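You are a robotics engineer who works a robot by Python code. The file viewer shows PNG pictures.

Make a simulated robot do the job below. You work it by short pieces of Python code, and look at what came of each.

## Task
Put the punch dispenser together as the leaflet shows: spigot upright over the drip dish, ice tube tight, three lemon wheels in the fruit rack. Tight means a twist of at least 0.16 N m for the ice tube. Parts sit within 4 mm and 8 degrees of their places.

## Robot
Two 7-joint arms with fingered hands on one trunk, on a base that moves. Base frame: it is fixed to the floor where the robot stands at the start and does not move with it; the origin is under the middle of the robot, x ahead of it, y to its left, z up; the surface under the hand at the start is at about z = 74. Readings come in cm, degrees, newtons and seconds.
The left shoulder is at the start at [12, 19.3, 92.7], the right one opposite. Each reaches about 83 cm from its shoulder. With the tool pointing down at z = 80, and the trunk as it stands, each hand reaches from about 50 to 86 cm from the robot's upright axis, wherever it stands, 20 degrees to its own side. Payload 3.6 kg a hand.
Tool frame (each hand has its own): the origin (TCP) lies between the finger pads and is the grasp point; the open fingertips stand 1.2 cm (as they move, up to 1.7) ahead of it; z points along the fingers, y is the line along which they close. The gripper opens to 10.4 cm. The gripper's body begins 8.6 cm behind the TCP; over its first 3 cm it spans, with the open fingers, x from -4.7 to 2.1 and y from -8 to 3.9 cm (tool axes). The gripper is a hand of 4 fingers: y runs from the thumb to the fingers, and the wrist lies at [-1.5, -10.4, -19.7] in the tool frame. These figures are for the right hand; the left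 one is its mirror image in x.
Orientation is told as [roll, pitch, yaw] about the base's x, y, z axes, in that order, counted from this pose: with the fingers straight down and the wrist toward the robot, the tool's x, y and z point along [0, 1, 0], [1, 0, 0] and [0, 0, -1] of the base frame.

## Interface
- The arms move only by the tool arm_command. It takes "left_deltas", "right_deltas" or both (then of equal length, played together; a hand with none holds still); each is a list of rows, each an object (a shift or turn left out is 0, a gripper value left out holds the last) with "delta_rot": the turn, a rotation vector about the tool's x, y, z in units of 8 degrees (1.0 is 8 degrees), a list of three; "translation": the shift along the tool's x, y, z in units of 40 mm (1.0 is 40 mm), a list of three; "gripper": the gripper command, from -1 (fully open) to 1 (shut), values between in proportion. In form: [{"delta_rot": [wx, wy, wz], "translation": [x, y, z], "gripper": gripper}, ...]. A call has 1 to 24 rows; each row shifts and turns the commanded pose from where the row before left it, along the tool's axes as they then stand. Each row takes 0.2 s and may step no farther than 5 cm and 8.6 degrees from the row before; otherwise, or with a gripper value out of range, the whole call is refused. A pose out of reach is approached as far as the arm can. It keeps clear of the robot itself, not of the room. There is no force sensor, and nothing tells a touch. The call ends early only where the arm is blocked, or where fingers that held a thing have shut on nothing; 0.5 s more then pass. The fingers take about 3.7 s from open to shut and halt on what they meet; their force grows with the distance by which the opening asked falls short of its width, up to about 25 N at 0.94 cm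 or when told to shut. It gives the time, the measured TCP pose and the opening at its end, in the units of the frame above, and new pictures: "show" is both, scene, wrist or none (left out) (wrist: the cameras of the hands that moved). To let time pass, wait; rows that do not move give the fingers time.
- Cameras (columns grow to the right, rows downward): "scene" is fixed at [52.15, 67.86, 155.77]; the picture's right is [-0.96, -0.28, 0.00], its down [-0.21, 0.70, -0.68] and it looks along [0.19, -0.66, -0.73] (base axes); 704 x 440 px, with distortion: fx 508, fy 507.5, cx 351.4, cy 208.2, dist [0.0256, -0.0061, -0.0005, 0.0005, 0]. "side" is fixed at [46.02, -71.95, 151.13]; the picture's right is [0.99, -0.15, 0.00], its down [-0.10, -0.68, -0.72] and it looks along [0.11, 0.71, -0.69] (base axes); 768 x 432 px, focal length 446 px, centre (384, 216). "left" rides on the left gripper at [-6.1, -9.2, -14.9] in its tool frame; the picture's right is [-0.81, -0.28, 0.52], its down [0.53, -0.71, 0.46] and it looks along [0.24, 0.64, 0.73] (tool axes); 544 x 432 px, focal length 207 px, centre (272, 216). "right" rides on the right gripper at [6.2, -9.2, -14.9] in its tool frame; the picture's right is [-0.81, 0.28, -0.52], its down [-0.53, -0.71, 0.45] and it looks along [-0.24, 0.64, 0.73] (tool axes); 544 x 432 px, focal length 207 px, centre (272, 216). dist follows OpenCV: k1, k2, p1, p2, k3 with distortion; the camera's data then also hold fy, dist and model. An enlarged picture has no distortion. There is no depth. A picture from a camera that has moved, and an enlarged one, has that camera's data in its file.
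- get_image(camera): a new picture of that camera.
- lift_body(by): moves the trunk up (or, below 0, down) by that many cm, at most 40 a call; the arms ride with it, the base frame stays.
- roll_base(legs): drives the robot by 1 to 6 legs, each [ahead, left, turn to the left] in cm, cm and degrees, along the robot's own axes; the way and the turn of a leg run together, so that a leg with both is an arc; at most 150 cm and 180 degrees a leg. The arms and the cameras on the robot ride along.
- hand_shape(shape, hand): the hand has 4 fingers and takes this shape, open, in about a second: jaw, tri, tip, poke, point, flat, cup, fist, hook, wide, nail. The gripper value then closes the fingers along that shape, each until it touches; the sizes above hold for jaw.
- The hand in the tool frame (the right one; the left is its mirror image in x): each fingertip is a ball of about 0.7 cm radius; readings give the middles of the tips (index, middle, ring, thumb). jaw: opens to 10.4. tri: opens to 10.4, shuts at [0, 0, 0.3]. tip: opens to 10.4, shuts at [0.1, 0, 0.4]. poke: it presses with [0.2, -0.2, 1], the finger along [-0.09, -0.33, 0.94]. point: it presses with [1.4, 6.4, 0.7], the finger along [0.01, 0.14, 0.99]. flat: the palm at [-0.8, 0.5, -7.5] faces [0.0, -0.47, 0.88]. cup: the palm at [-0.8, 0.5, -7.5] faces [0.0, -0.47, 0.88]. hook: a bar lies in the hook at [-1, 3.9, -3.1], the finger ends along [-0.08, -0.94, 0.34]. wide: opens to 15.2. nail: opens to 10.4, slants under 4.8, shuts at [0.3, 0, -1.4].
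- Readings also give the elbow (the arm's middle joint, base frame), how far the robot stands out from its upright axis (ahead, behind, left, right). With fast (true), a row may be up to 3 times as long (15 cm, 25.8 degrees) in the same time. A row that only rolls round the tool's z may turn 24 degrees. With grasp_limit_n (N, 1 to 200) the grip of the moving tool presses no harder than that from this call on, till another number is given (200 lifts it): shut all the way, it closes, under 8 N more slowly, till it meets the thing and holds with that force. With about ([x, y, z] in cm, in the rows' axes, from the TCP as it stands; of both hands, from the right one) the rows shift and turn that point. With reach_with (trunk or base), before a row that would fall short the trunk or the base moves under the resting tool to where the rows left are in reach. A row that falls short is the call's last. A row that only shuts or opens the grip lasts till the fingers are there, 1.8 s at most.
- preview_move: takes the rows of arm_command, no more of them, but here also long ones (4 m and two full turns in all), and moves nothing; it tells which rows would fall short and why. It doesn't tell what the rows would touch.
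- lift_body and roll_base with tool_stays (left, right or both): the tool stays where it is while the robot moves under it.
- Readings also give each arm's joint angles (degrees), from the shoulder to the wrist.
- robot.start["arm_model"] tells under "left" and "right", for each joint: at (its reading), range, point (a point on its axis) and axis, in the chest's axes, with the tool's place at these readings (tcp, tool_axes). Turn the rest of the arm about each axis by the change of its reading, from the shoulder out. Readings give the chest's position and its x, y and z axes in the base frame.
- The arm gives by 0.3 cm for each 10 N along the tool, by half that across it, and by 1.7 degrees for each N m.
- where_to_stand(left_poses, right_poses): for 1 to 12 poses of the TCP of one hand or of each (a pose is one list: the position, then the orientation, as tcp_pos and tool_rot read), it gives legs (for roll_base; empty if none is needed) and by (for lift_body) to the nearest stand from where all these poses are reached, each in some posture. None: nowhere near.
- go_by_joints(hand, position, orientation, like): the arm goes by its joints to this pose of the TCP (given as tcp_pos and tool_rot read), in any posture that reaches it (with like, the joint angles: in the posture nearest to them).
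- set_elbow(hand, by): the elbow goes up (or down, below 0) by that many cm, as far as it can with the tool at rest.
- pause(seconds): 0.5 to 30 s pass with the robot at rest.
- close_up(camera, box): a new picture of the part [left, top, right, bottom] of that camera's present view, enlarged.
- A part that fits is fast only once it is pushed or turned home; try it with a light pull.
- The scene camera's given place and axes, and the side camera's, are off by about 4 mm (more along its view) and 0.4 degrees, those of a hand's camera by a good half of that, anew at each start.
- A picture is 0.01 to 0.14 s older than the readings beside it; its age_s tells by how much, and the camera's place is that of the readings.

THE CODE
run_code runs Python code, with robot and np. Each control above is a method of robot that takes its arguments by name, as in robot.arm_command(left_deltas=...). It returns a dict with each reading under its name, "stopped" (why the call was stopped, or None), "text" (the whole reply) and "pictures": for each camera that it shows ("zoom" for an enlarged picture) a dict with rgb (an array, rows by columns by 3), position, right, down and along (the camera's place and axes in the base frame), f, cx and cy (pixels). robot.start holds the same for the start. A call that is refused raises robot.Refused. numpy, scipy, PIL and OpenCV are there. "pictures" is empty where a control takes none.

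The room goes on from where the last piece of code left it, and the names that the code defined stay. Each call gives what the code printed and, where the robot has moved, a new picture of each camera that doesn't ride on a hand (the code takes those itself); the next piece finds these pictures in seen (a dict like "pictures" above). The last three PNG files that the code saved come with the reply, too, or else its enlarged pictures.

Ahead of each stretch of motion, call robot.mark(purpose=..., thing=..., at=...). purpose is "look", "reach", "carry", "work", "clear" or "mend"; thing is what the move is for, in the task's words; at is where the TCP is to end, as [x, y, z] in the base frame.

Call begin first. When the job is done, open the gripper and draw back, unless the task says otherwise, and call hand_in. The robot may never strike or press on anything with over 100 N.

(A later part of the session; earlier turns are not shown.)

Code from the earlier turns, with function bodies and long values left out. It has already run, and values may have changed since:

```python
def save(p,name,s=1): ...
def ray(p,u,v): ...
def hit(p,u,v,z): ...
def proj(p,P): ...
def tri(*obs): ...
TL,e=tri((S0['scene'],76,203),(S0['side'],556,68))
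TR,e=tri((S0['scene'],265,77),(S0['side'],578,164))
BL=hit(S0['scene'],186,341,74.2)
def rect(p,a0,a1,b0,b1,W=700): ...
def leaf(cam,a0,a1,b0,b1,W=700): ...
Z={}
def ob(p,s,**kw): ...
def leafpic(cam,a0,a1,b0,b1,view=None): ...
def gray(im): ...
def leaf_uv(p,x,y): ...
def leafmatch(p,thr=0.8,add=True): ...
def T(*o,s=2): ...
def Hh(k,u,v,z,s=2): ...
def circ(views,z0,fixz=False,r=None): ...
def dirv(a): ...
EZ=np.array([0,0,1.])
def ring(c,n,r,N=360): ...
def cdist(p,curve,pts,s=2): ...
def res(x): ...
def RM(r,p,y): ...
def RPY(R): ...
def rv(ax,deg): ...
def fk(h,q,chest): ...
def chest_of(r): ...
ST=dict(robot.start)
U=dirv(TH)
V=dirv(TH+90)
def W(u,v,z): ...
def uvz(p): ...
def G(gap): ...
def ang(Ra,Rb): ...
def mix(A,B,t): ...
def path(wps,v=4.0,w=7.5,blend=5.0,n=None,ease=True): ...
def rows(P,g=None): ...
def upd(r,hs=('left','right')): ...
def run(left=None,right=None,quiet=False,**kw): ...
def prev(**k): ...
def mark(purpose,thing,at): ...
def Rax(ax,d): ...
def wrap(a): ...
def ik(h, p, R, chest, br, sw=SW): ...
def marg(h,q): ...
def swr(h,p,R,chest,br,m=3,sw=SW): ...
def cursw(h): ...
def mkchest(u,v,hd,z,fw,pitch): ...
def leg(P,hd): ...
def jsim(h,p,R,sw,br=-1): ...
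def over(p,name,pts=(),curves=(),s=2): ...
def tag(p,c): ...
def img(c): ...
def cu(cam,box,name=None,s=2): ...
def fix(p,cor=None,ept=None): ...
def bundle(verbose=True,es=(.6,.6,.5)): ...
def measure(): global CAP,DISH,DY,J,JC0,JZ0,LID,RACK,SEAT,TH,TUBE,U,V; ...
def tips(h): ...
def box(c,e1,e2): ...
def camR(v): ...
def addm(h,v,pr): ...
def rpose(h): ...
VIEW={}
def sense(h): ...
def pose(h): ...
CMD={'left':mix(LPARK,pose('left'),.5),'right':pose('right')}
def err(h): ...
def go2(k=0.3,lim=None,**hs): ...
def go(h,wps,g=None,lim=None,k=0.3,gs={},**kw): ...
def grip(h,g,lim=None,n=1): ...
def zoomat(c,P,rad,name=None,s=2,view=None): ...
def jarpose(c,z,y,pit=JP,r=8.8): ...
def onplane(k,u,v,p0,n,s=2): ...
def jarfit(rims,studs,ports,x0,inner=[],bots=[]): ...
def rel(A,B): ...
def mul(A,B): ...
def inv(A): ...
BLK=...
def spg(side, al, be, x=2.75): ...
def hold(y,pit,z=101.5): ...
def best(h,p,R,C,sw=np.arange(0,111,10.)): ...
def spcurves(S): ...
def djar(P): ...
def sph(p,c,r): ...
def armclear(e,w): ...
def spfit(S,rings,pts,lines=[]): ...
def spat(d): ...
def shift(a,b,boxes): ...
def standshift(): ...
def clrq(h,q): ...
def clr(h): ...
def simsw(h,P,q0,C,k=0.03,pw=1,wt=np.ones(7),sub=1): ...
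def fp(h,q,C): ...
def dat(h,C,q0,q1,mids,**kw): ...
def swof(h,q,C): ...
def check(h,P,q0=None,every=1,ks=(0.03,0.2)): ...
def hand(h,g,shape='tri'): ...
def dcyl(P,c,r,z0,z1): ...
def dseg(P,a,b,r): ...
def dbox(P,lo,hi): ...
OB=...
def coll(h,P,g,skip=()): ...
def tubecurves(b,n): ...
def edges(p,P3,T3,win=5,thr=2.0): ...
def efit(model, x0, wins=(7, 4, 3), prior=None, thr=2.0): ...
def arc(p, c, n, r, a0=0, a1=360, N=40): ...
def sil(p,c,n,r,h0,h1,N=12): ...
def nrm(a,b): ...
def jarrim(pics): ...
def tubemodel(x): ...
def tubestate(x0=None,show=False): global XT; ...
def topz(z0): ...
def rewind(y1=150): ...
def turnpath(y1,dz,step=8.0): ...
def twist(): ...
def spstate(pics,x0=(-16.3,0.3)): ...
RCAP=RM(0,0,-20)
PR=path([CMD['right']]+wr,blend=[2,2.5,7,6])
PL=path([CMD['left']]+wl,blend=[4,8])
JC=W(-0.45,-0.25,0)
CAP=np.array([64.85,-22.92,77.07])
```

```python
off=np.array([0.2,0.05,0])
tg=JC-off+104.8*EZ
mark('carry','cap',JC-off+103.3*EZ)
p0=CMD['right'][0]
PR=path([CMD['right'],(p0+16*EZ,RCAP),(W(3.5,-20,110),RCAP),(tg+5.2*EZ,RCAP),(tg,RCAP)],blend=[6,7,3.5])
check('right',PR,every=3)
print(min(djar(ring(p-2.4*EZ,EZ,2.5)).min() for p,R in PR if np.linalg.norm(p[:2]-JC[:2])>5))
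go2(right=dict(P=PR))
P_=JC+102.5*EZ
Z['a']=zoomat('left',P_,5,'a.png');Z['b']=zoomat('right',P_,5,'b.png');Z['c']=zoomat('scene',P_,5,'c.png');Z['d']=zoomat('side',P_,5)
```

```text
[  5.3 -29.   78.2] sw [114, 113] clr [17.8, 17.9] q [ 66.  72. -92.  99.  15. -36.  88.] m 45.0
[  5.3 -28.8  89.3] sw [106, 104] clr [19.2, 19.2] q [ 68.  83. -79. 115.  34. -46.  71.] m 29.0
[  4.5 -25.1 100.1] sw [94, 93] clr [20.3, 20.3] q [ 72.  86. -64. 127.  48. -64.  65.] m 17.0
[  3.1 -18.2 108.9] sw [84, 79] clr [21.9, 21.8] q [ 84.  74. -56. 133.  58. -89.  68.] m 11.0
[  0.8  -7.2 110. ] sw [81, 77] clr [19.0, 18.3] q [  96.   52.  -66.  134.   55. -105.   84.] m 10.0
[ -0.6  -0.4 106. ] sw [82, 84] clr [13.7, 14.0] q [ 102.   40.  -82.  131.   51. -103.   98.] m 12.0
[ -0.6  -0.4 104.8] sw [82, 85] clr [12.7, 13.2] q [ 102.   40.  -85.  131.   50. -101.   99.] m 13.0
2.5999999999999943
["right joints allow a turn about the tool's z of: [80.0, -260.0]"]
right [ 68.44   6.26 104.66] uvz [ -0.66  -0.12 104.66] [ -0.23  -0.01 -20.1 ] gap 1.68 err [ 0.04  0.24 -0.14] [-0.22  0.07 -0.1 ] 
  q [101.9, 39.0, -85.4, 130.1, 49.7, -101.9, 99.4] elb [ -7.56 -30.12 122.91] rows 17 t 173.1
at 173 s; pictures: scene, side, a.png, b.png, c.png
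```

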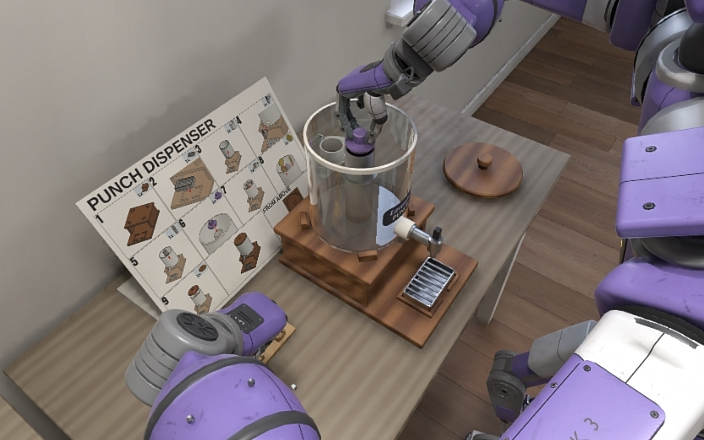

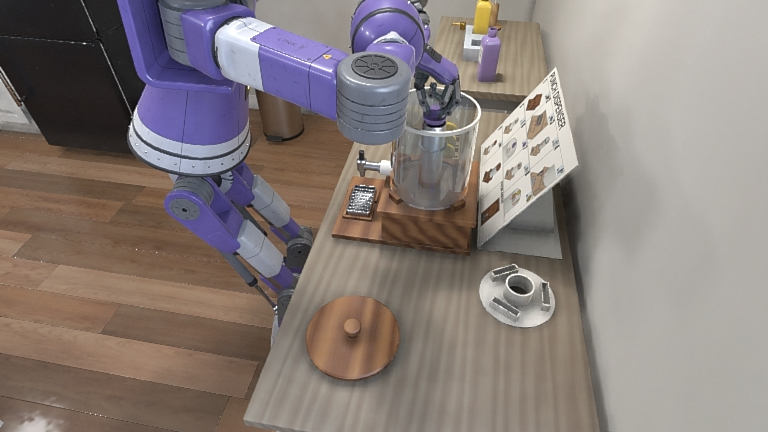

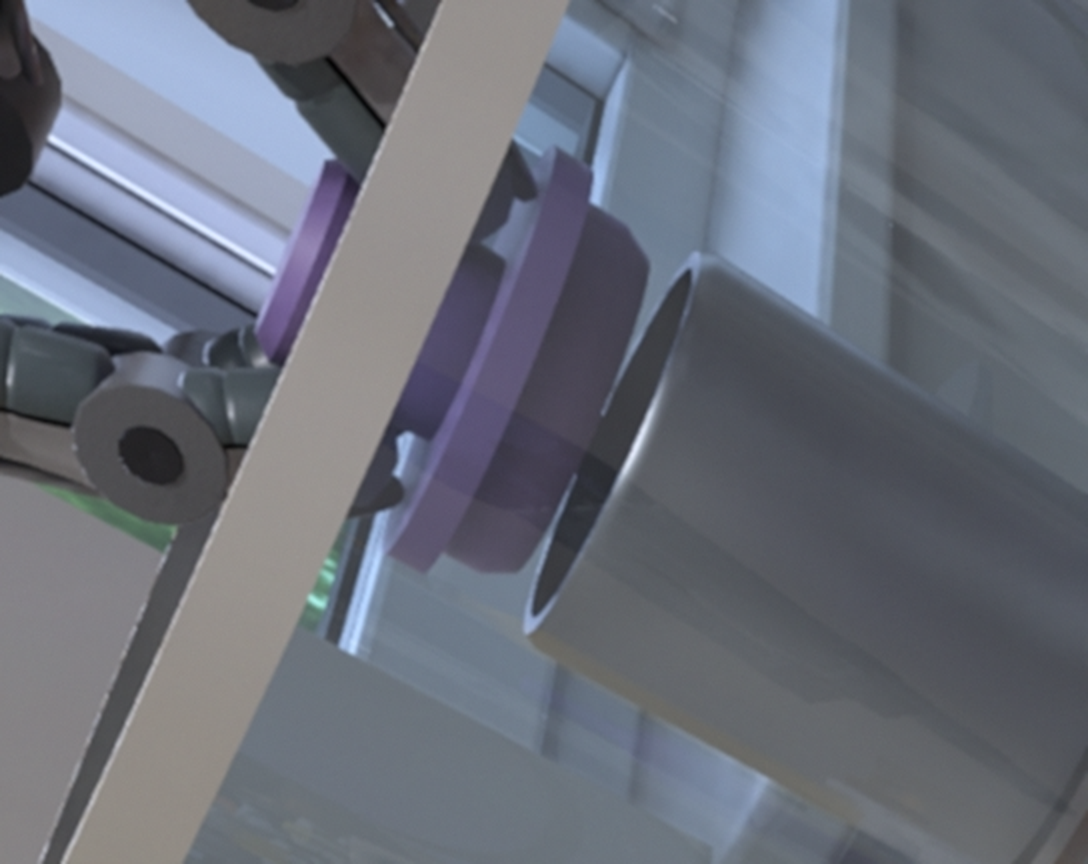

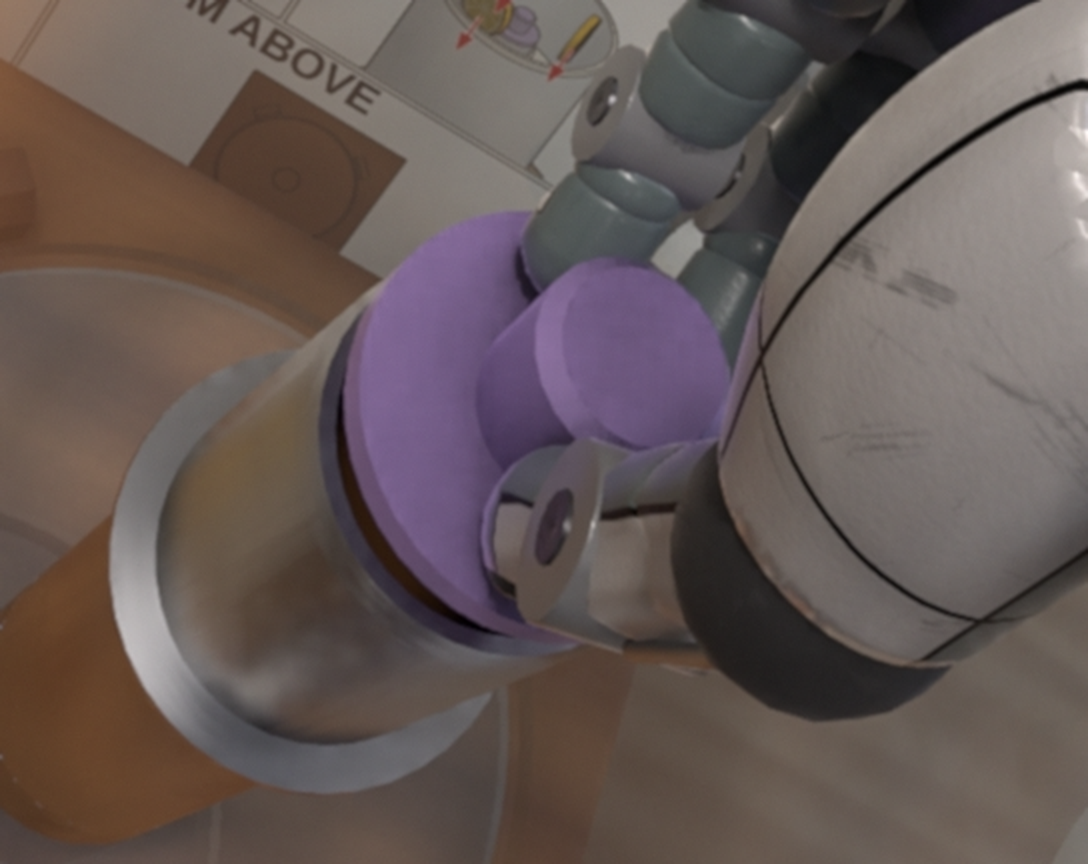

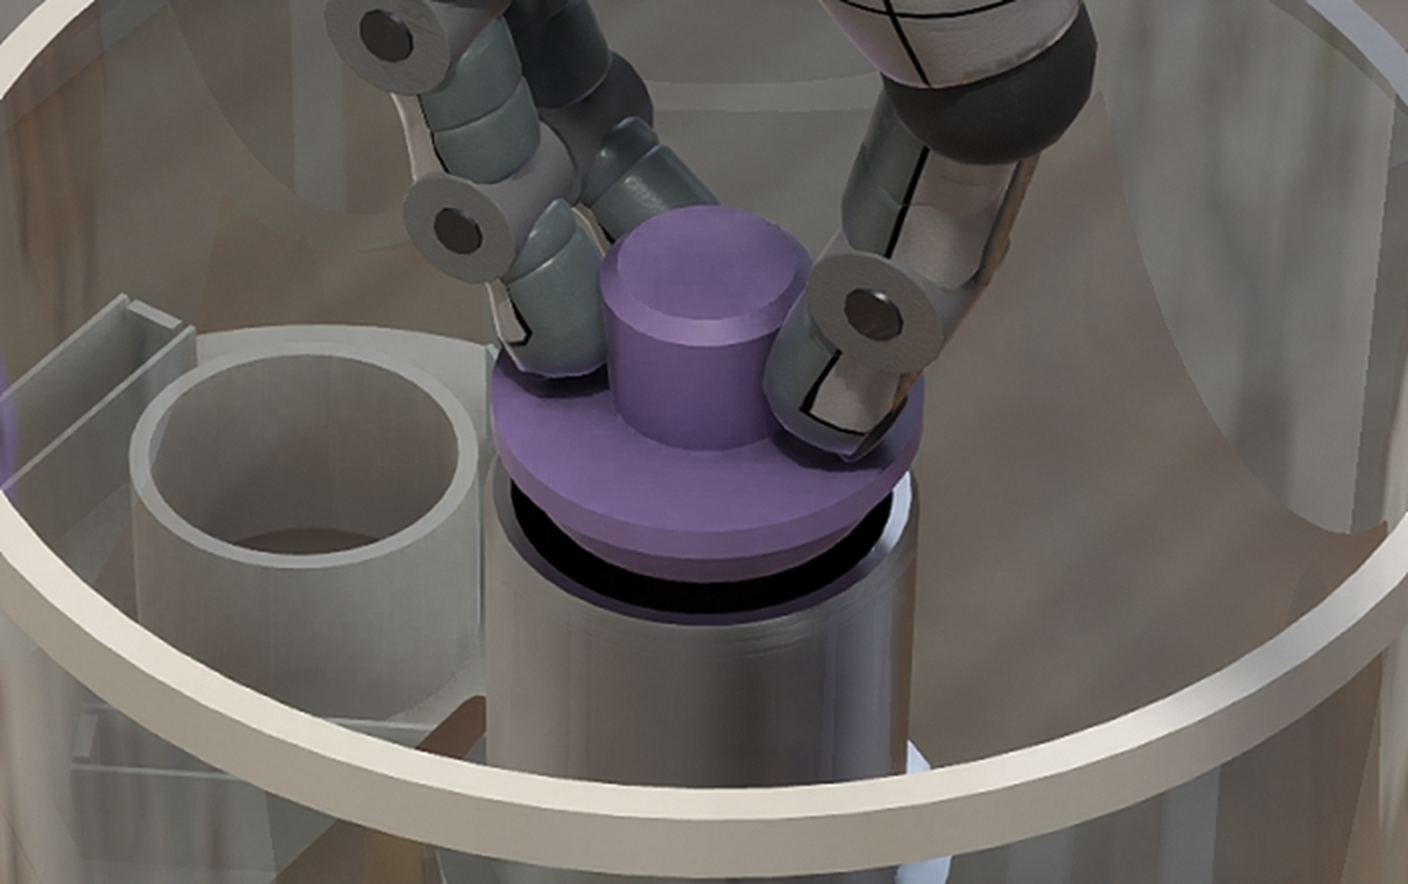

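```python
cd=circ([('b',2,[(358,400),(372,310),(420,245),(490,214),(375,490),(420,565),(480,612)]),('c',2,[(493,395),(520,460),(600,513),(710,531),(820,510),(900,455),(925,392)])],103.4);print('disc',uvz(cd[0][:3]),cd)
kt=circ([('b',2,[(562,350),(575,295),(630,262),(690,295),(725,360),(590,415),(650,445)]),('c',2,[(618,262),(645,222),(706,206),(770,222),(795,262),(770,303),(706,320),(645,303)])],105.2);print('knob',uvz(kt[0][:3]),kt)
tt=circ([('b',2,[(335,430),(352,505),(400,578),(450,617)]),('c',2,[(511,490),(535,550),(600,595),(700,613),(800,593),(870,547),(893,490)])],101.8);print('tube',uvz(tt[0][:3]),tt)
save(Z['d'],'a.png',2)
HP={k:Z[k] for k in 'abcd'};HPT=pose('right');HPF=ST['right_fingertips'];print(HPF)
tl=lambda P:(np.array(P)-HPT[0])@HPT[1]
for nm,o in (('iDIP outer cap',[('b',603,98),('c',458,230)]),('tIP outer cap',[('b',553,525),('c',873,315)])):
    r=T(*o);print(nm,r,tl(r[0] if isinstance(r,tuple) else r))
```

```text
disc [ -0.69   0.05 103.55] (array([ 68.46,   6.42, 103.55,   2.42]), 0.028)
knob [ -0.63   0.06 105.36] (array([ 68.52,   6.42, 105.36,   0.99]), 0.017)
tube [ -0.48  -0.11 101.95] (array([ 68.61,   6.21, 101.95,   2.19]), 0.016)
[[0.92, 1.47, 0.41], [-0.89, 1.33, 0.36], [-2.54, -0.5, -6.49], [0.0, -1.71, 0.26]]
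iDIP outer cap (array([ 71.19,   7.13, 105.73]), [0.01, 0.01]) [ 1.76  2.28 -1.08]
tIP outer cap (array([ 66.22,   8.07, 106.44]), [0.01, 0.01]) [ 0.93 -2.71 -1.78]
at 173 s; pictures: a.png
```

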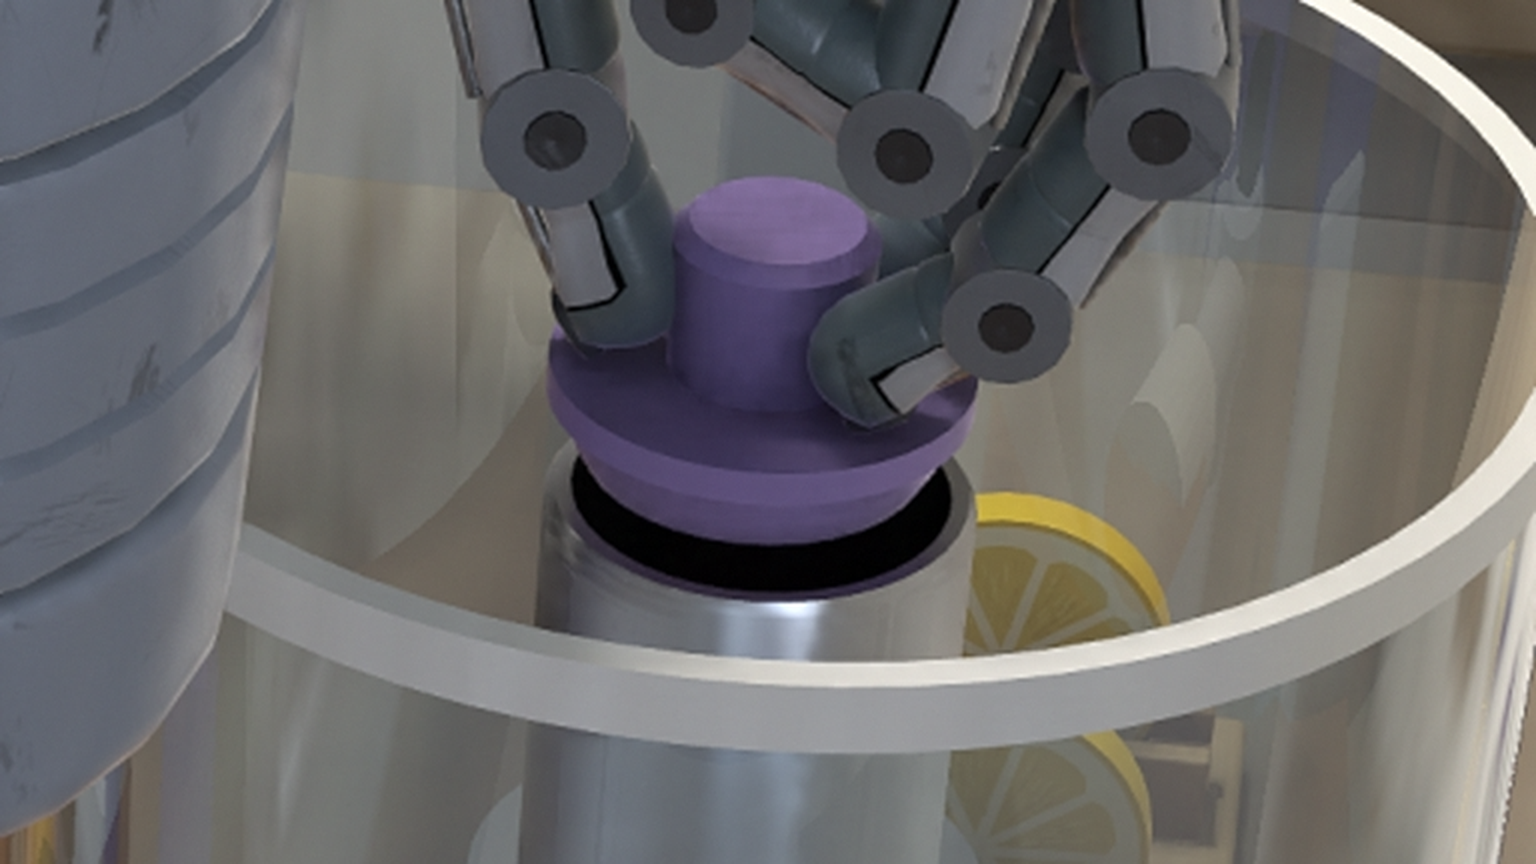

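```python
cd=circ([('d',2,[(549,372),(575,415),(650,457),(765,473),(880,457),(955,412)]),('c',2,[(493,395),(520,460),(600,513),(710,531),(820,510),(900,455),(925,392)])],103.4);print('disc',uvz(cd[0][:3]),cd)
kt=circ([('d',2,[(690,222),(715,190),(780,176),(845,190),(868,222),(843,252),(780,265),(715,252)]),('c',2,[(618,262),(645,222),(706,206),(770,222),(795,262),(770,303),(706,320),(645,303)])],105.2);print('knob',uvz(kt[0][:3]),kt)
tt=circ([('d',2,[(571,487),(597,535),(665,578),(762,594),(860,578),(928,535),(951,487)]),('c',2,[(511,490),(535,550),(600,595),(700,613),(800,593),(870,547),(893,490)])],101.8);print('tube',uvz(tt[0][:3]),tt)
print(uvz(CMD['right'][0]),uvz(pose('right')[0]))
```

```text
disc [ -0.61  -0.12 103.39] (array([ 68.49,   6.24, 103.39,   2.43]), 0.05)
knob [ -0.53  -0.13 105.19] (array([ 68.56,   6.21, 105.19,   1.  ]), 0.03)
tube [ -0.46  -0.25 101.78] (array([ 68.59,   6.07, 101.78,   2.17]), 0.056)
[ -0.63  -0.29 104.76] [ -0.66  -0.12 104.66]
at 173 s; pictures: none, as the robot has not moved
```

```python
mark('work','cap',W(-0.53,-0.3,103.0))
go('right',[(W(-0.53,-0.3,104.2),RCAP),(W(-0.53,-0.3,102.95),RCAP)],n=6,k=0)
Z['a']=zoomat('left',P_,5,'a.png');Z['c']=zoomat('scene',P_,5,'c.png');print(ST['right_fingertips'])
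```

```text
["right joints allow a turn about the tool's z of: [80.0, -260.0]"]
right [ 68.46   6.03 103.35] uvz [ -0.57  -0.33 103.35] [  0.13  -0.06 -20.11] gap 1.67 err [-0.05 -0.01  0.4 ] [ 0.1  -0.1  -0.11] 
  q [100.1, 39.3, -86.3, 129.6, 47.3, -100.4, 99.4] elb [ -7.73 -30.21 122.1 ] rows 6 t 174.5
[[0.91, 1.37, 0.37], [-0.89, 1.33, 0.36], [-2.54, -0.5, -6.49], [0.0, -1.71, 0.26]]
at 175 s; pictures: scene, side, a.png, c.png
```

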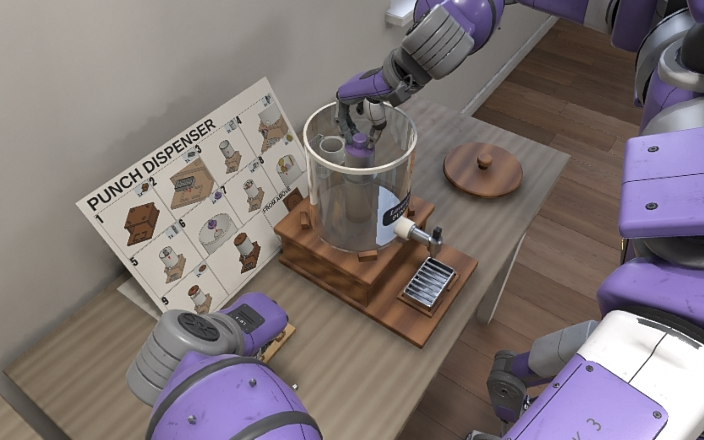

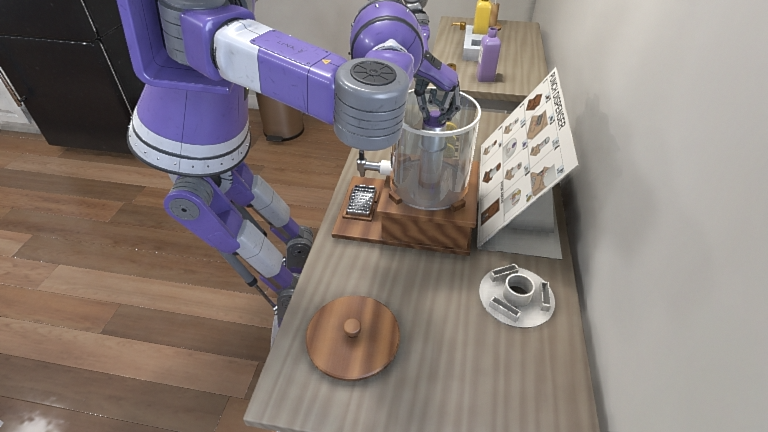

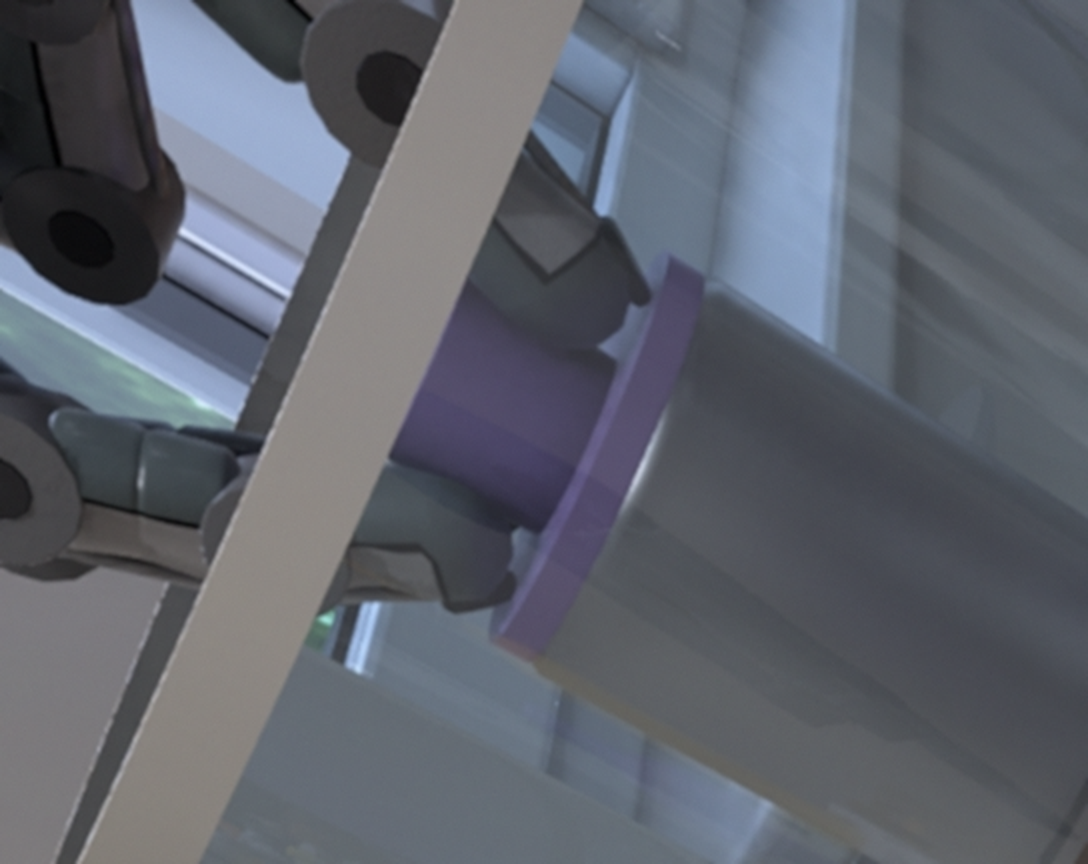

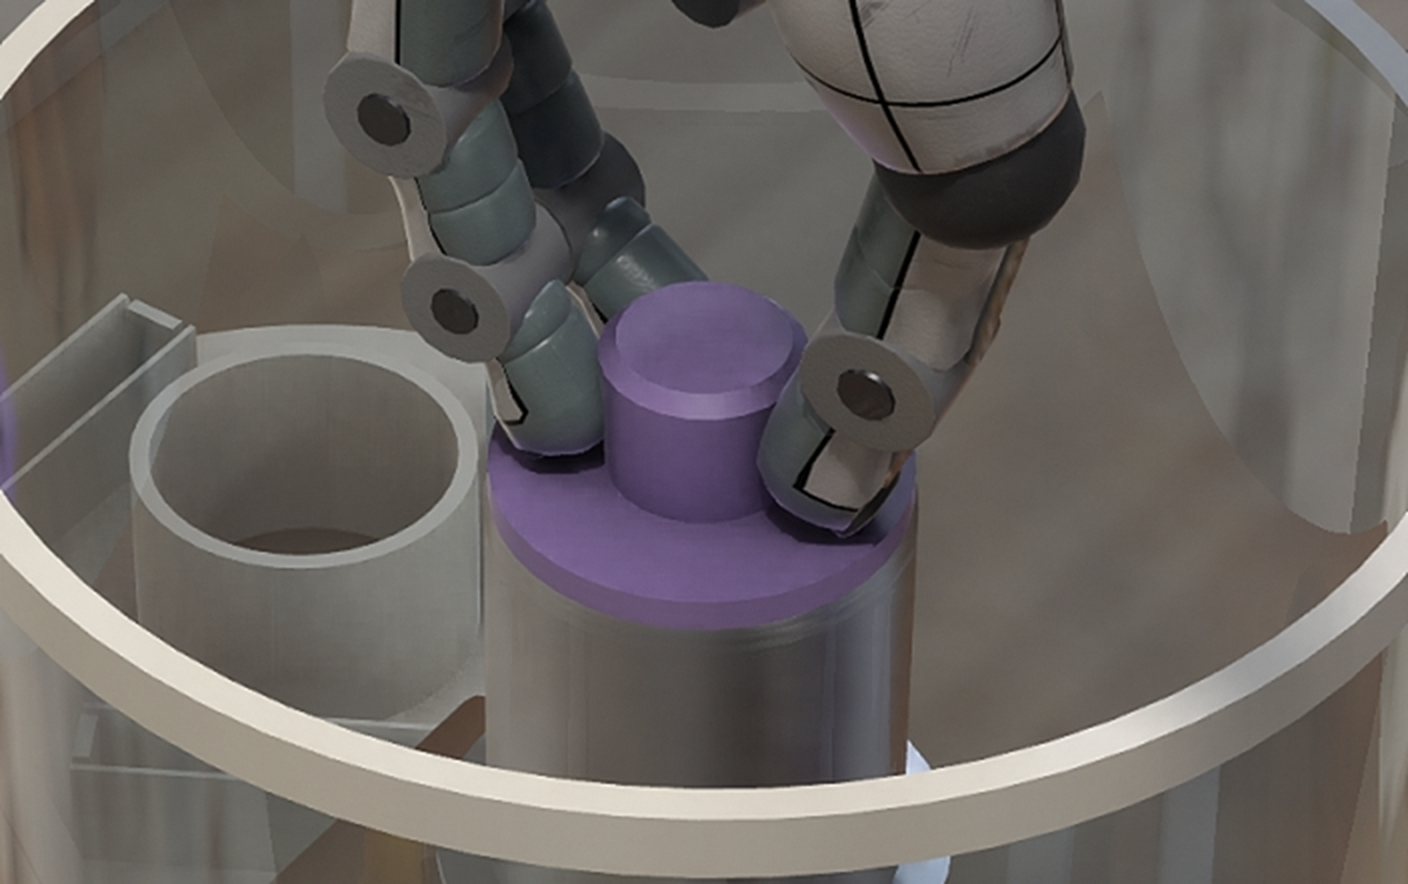

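```python
mark('work','cap',W(-0.45,-0.08,103.72))
go('right',[(W(-0.53,-0.28,103.6),RCAP),(W(-0.45,-0.08,103.72),RCAP)],n=5,k=0)
Z['e']=zoomat('left',P_,5,'a.png');print(ST['right_fingertips'])
xr=jarrim([zoomat('scene',JC+100*EZ,8),zoomat('side',JC+100*EZ,8)])
```

```text
["right joints allow a turn about the tool's z of: [80.0, -250.0]"]
right [ 68.62   6.17 103.47] uvz [ -0.46  -0.14 103.47] [ -0.27   0.01 -20.13] gap 1.6 err [-0.03 -0.05 -0.25] [-0.24  0.1  -0.13] 
  q [100.4, 38.8, -86.0, 129.4, 47.6, -101.0, 99.3] elb [ -7.51 -29.96 122.  ] rows 5 t 175.8
[[0.91, 1.37, 0.37], [-0.89, 1.33, 0.36], [-2.49, -0.4, -6.49], [0.0, -1.71, 0.26]]
edges [(40, 0.31), (29, 0.57), (20, 0.4), (12, 0.5)]
rim [ -0.32  -0.05 104.98   8.54   9.04]
at 176 s; pictures: scene, side, a.png
```

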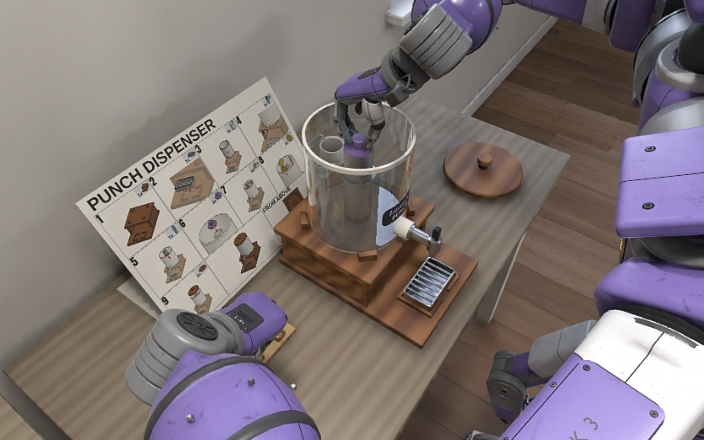

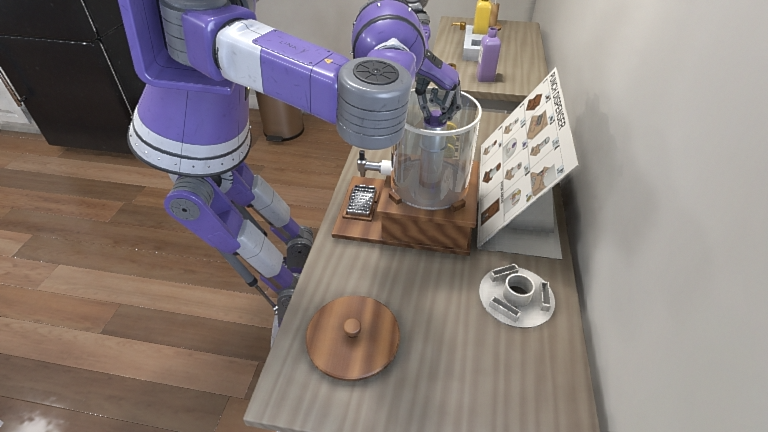

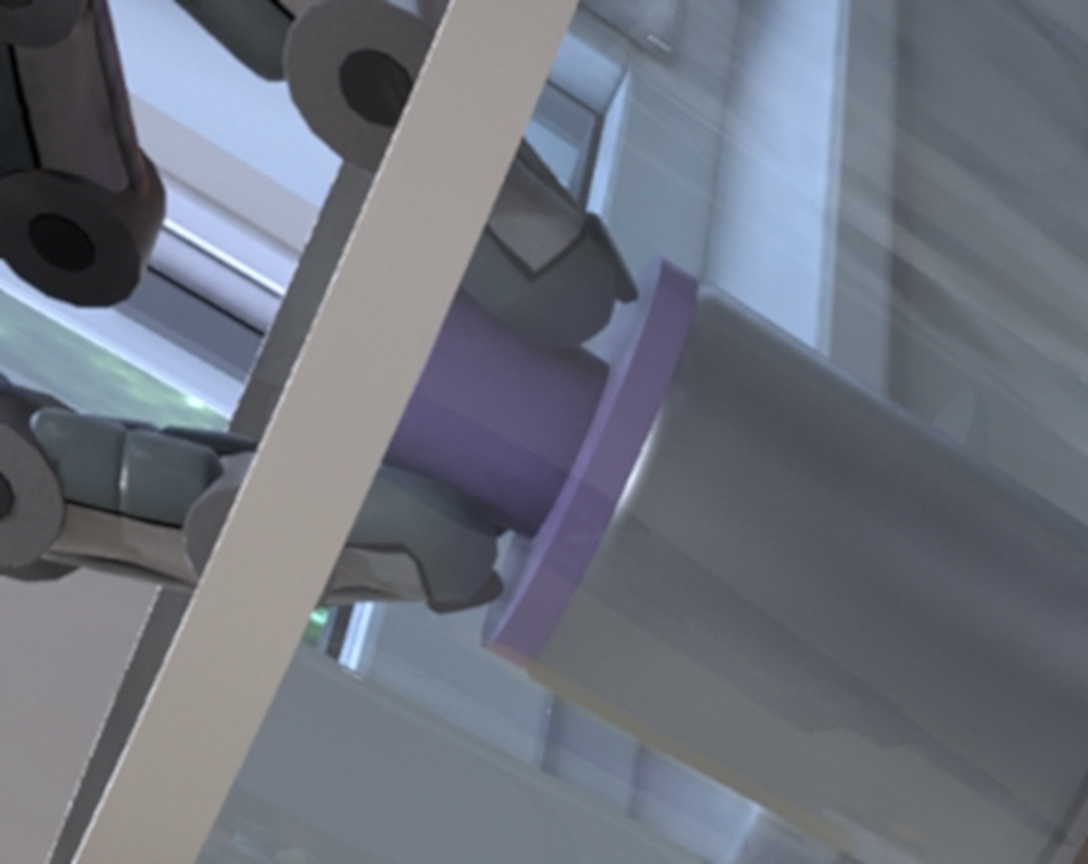

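```python
mark('clear','cap',W(-0.45,-0.1,108))
go('right',[(W(-0.45,-0.08,103.5),RCAP)],g=G(3.6),n=3,k=0)
RRK=RM(0,0,-25)
mark('reach','fruit rack',np.r_[RACK[:2],77.55])
PR=path([CMD['right'],(W(-0.4,-0.3,108.8),RCAP),(W(9,-19,108),RRK),(np.r_[RACK[:2],93]-1.0*V-1.5*U,RRK),(np.r_[RACK[:2],82.5],RRK)],blend=[2.5,7,6])
check('right',PR,every=3)
print(ST['right_fingertips'])
LEAFP=np.array([TL+a*(TR-TL)+b*(BL-TL) for a in np.linspace(0,1,43) for b in np.linspace(0,1,31)])
OB['leaf']=lambda P:np.linalg.norm(P[:,None]-LEAFP[None],axis=2).min(1)
print(coll('right',PR,7.2))
```

```text
["right joints allow a turn about the tool's z of: [80.0, -250.0]"]
right [ 68.74   6.31 103.39] uvz [ -0.39   0.03 103.39] [ -0.18  -0.04 -20.1 ] gap 3.59 err [ 0.09  0.09 -0.11] [-0.18  0.02 -0.1 ] 
  q [101.4, 38.7, -87.2, 129.3, 47.9, -100.3, 100.0] elb [ -7.5  -29.7  122.12] rows 3 t 177.7
[ -0.4  -0.2 105.3] sw [86, 87] clr [13.7, 13.8] q [ 104.   39.  -86.  130.   51. -101.  100.] m 14.0
[  3.7  -8.4 108.5] sw [86, 87] clr [18.4, 18.6] q [109.  55. -85. 129.  56. -93.  87.] m 15.0
[  9.7 -18.1 106.2] sw [87, 87] clr [18.5, 18.5] q [102.  68. -81. 119.  54. -80.  71.] m 25.0
[ 16.7 -20.8  97.1] sw [91, 89] clr [13.5, 13.4] q [ 89.  62. -80.  99.  47. -65.  64.] m 45.0
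[ 20.5 -20.8  86.2] sw [95, 88] clr [9.9, 9.8] q [ 77.  51. -78.  77.  40. -51.  62.] m 64.0
[ 21.  -20.5  82.5] sw [95, 86] clr [9.7, 9.6] q [ 73.  46. -75.  70.  37. -47.  60.] m 68.0
[[0.91, 2.46, 0.41], [-0.93, 2.44, 0.35], [-2.46, -0.75, -5.61], [0.07, -2.56, 0.26]]
{'jar': (2.4, 4, 0), 'pipe': (14.6, 0, 0), 'body': (14.8, 0, 0), 'port': (13.0, 0, 0), 'stand': (9.3, 15, 1), 'table': (7.3, 15, 10), 'leaf': (10.1, 15, 20)}
at 178 s; pictures: scene, side
```

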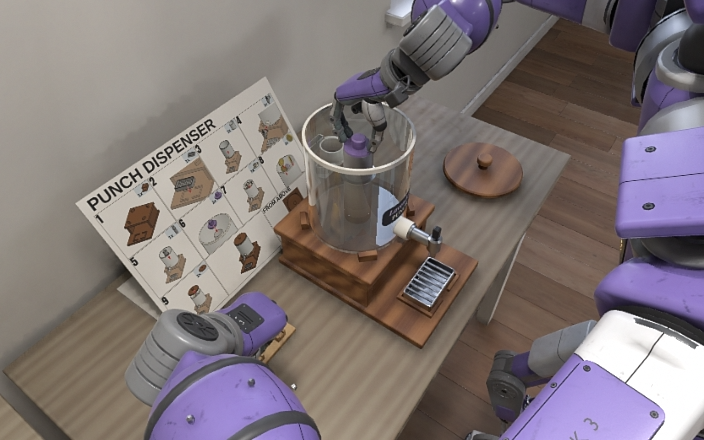

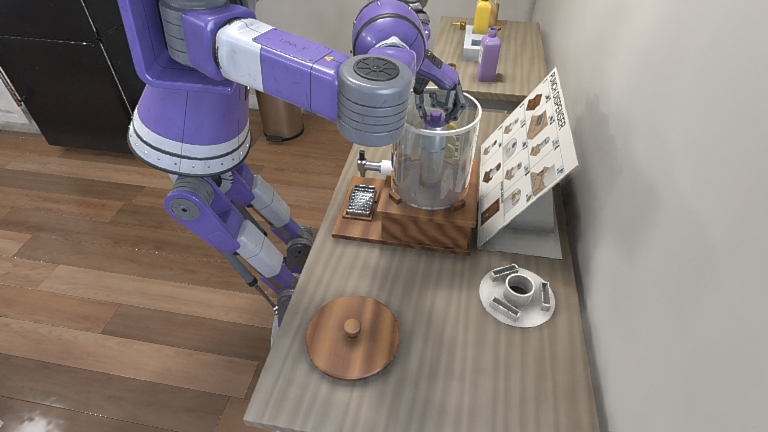

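```python
Z['si_rack']=zoomat('side',np.r_[RACK[:2],76],8.5,'b.png')
go2(right=dict(P=PR,gs={3:G(7.2)}));print('clr',clr('right'))
Z['r_rack']=zoomat('right',np.r_[RACK[:2],76],9,'a.png')
Z['j1']=zoomat('scene',JC+100*EZ,8,'c.png');Z['j2']=zoomat('side',JC+100*EZ,8);Z['j3']=zoomat('left',JC+100*EZ,8);xr=jarrim([Z['j1'],Z['j2']])
```

```text
["right joints allow a turn about the tool's z of: [70.0, -20.0]"]
right [ 82.42 -20.09  82.36] uvz [ 21.03 -20.59  82.36] [ -0.05  -0.26 -24.89] gap 7.12 err [-0.05 -0.11 -0.14] [-0.15 -0.21  0.11] 
  q [81.5, 47.1, -90.2, 70.3, 40.3, -43.1, 67.8] elb [-11.94 -34.53 114.83] rows 15 t 181.1
clr 9.7
edges [(40, 0.5), (40, 0.51), (20, 0.74), (21, 0.28)]
rim [ -0.32  -0.04 104.99   8.55   9.04]
at 181 s; pictures: scene, side, b.png, a.png, c.png
```

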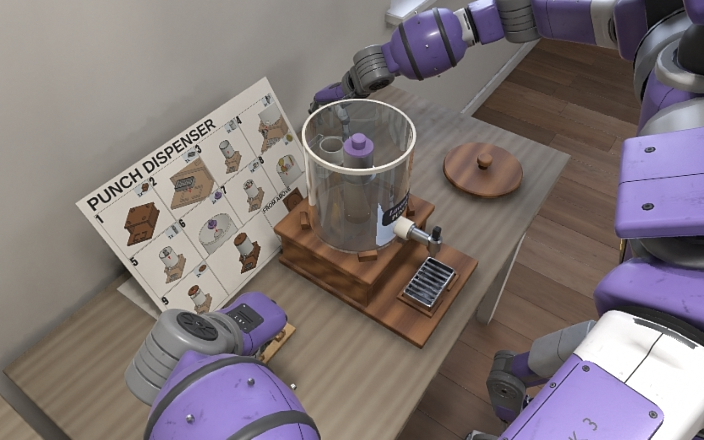

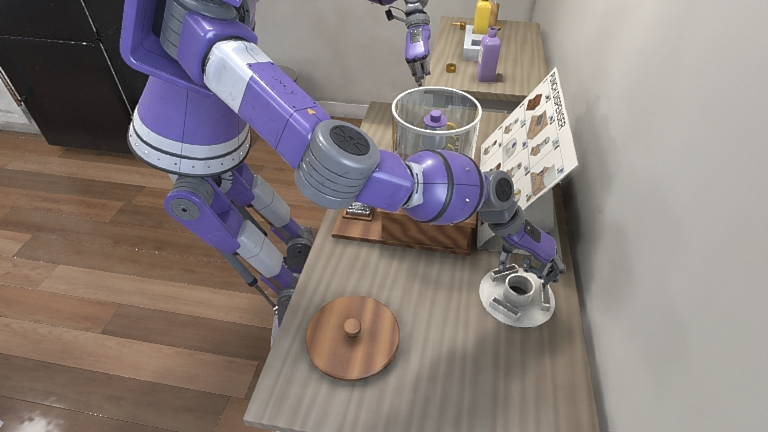

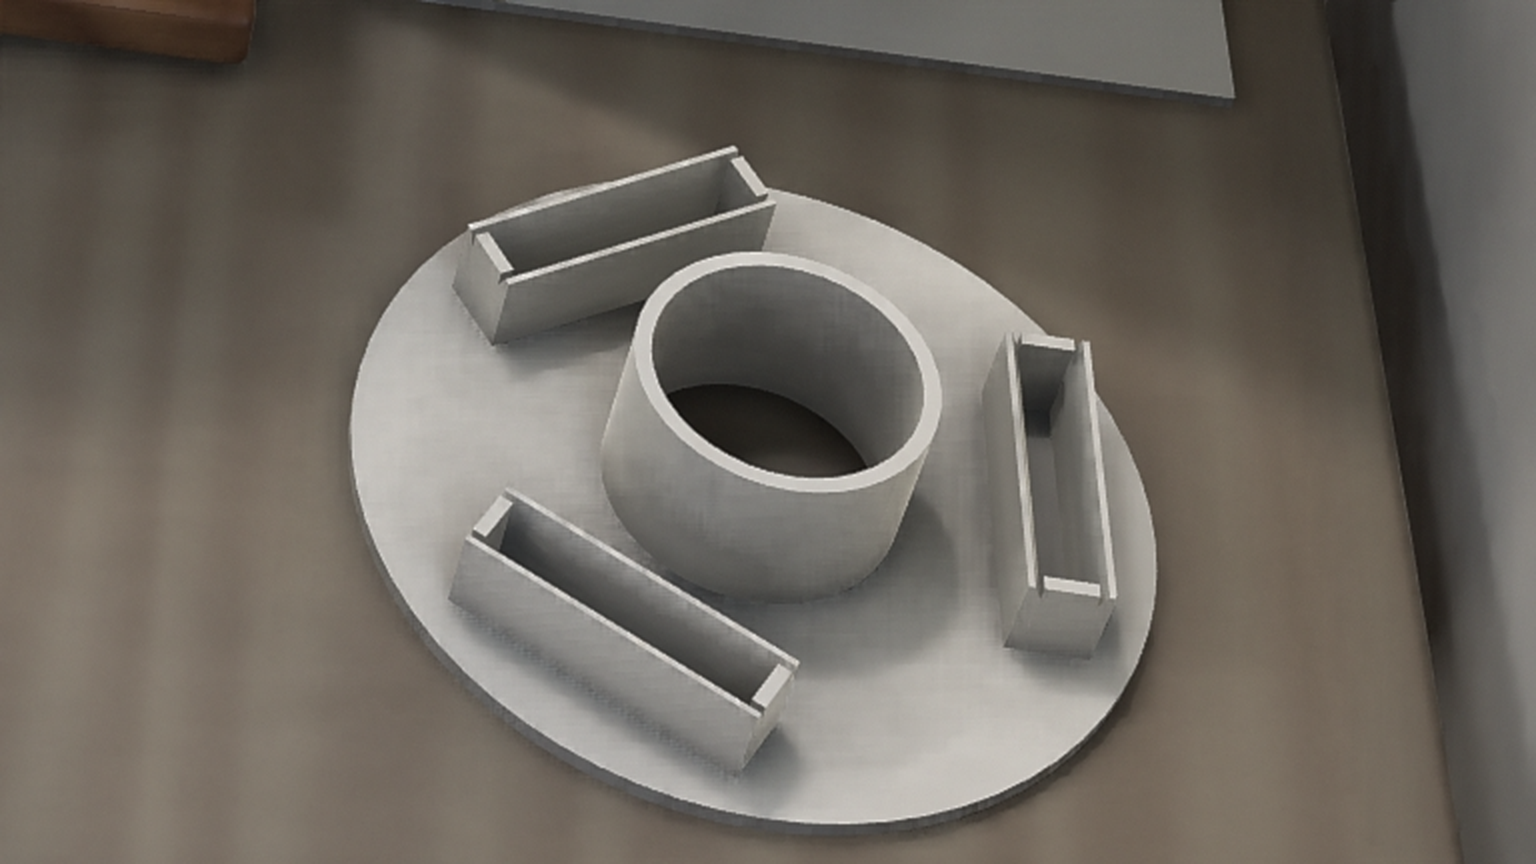

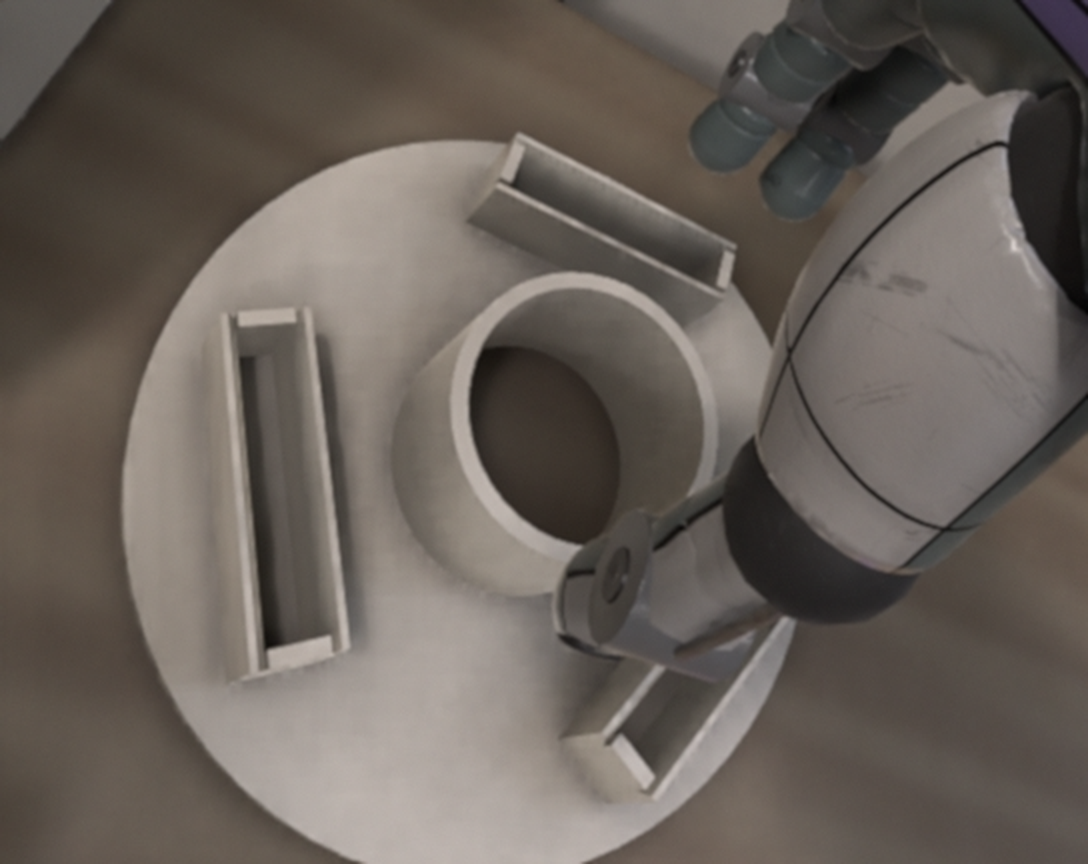

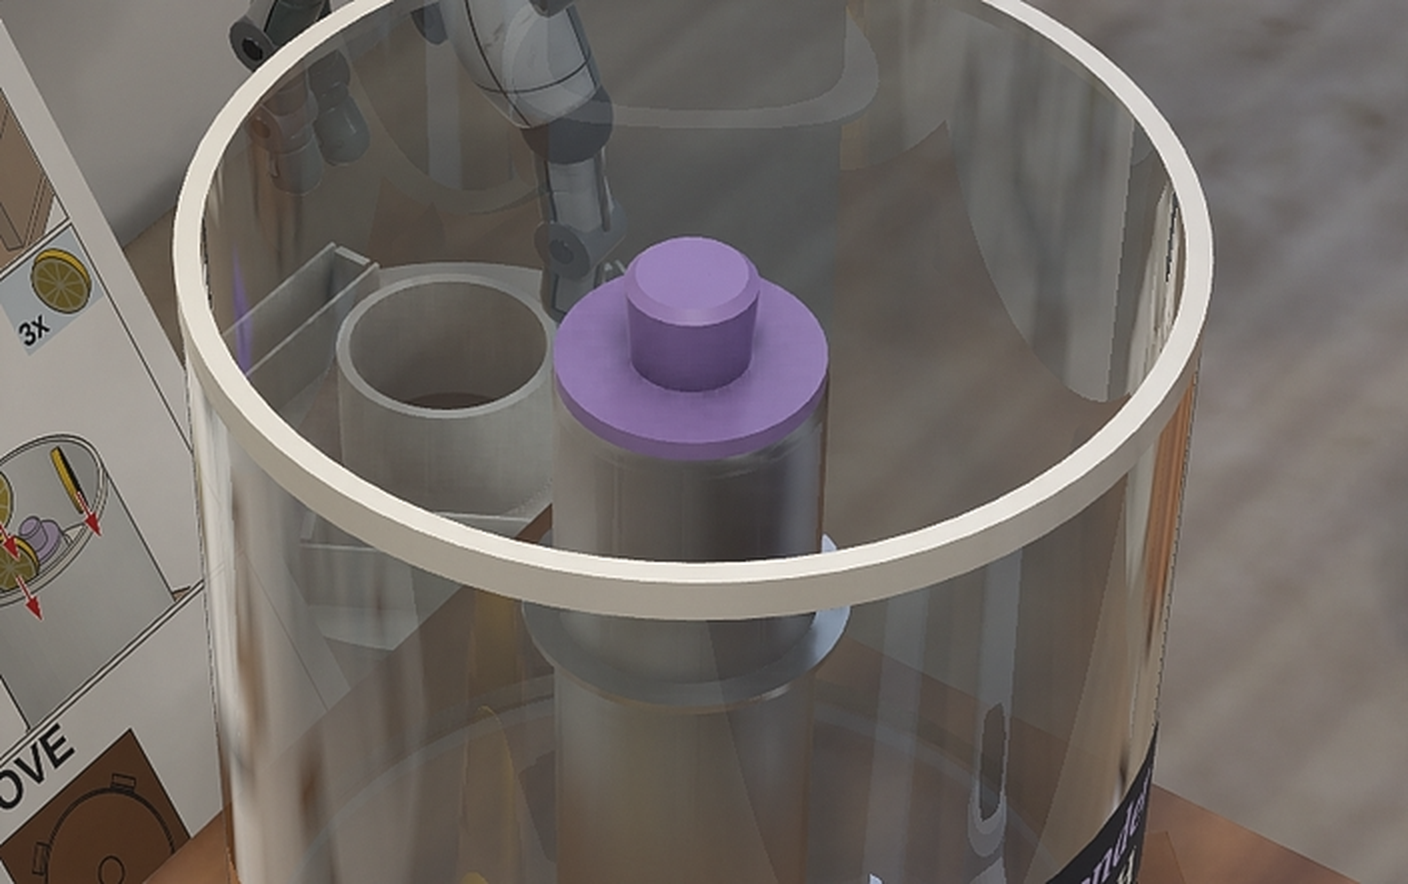

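```python
JC=W(-0.32,-0.04,0)
hi=circ([('r_rack',2,[(469,405),(483,340),(520,300),(575,287),(640,310),(685,360),(704,430),(485,470),(525,520),(575,543)]),('si_rack',2,[(651,345),(675,295),(750,264),(840,285),(905,340),(924,400),(900,450),(820,478),(735,458),(672,402)])],77.9);print('hub inner',hi)
ho=circ([('r_rack',2,[(451,405),(468,330),(512,287),(575,271),(648,297),(698,352),(718,430),(470,480),(517,537)]),('si_rack',2,[(633,343),(660,285),(750,251),(848,273),(920,333),(942,403),(914,460),(822,492),(728,470),(657,408)])],77.9);print('hub outer',ho)
di=circ([('r_rack',2,[(123,490),(150,340),(230,220),(340,160),(450,140),(150,630),(220,750),(340,850),(760,720),(680,810)]),('si_rack',2,[(351,425),(385,305),(870,220),(1000,295),(1157,565),(1110,710),(980,800),(840,823),(640,780),(480,665),(385,545)])],74.4);print('disc',di)
SC={'Ao1':((222,313),(735,147)),'Ao2':((250,676),(470,227)),'Ai2':((349,649),(510,282)),'Ai1':((311,309),(775,202)),
'Bi1':((498,183),(1007,334)),'Bo1':((520,134),(1089,342)),'Bo2':((737,247),(1116,599)),'Bi2':((720,298),(1028,587)),
'Ci':((603,740),(508,489)),'Co':((657,799),(467,538)),'Ae1':((240,326),(731,160)),'Ae2':((296,322),(757,196)),'Ae3':((267,650),(487,233)),'Ae4':((329,636),(512,269))}
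c0=hi[0][:2]
for k,(a,b) in SC.items():
    P,e=T(('r_rack',*a),('si_rack',*b));an={'A':101.5,'B':-18.5,'C':-138.5}[k[0]];d=P[:2]-c0
    print(k,P,e,'rad,tan',round(d@dirv(an)[:2],2),round(d@dirv(an+90)[:2],2))
for uv in((255,357),(272,355),(283,640),(303,635)):
    d=Hh('r_rack',*uv,di[0][2])[:2]-c0;print('floor',round(d@dirv(101.5)[:2],2),round(d@dirv(191.5)[:2],2))
print(ST['right_fingertips'])
```

```text
hub inner (array([ 82.4 , -20.07,  78.12,   2.55]), 0.025)
hub outer (array([ 82.39, -20.08,  78.15,   2.89]), 0.019)
disc (array([ 82.42, -20.09,  74.63,   7.76]), 0.095)
Ao1 [ 84.19 -13.36  76.56] [0.0, 0.0] rad,tan 6.22 -3.09
Ao2 [ 78.13 -14.55  76.51] [0.02, 0.02] rad,tan 6.27 3.08
Ai2 [ 78.45 -16.08  76.59] [0.0, 0.0] rad,tan 4.7 3.08
Ai1 [ 84.44 -14.91  76.62] [0.01, 0.01] rad,tan 4.65 -3.02
Bi1 [ 87.87 -18.71  76.49] [0.04, 0.04] rad,tan 4.76 3.03
Bo1 [ 89.28 -19.22  76.57] [0.02, 0.02] rad,tan 6.25 2.99
Bo2 [ 87.3  -25.04  76.53] [0.01, 0.01] rad,tan 6.22 -3.16
Bi2 [ 85.87 -24.45  76.41] [0.03, 0.03] rad,tan 4.68 -3.05
Ci [ 76.77 -20.89  76.51] [0.03, 0.03] rad,tan 4.76 -3.12
Co [ 75.67 -21.91  76.55] [0.03, 0.03] rad,tan 6.26 -3.08
Ae1 [ 83.97 -13.69  76.58] [0.0, 0.0] rad,tan 5.94 -2.81
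Ae2 [ 84.16 -14.67  76.57] [0.0, 0.0] rad,tan 4.94 -2.8
Ae3 [ 78.47 -14.75  76.51] [0.03, 0.03] rad,tan 6.0 2.8
Ae4 [ 78.65 -15.74  76.54] [0.02, 0.02] rad,tan 5.0 2.81
floor 5.28 -2.77
floor 4.95 -2.77
floor 5.28 2.57
floor 4.93 2.57
[[0.89, 4.29, 0.4], [-0.89, 4.3, 0.41], [-2.46, -0.75, -5.61], [0.0, -4.37, 0.26]]
at 181 s; pictures: none, as the robot has not moved
```

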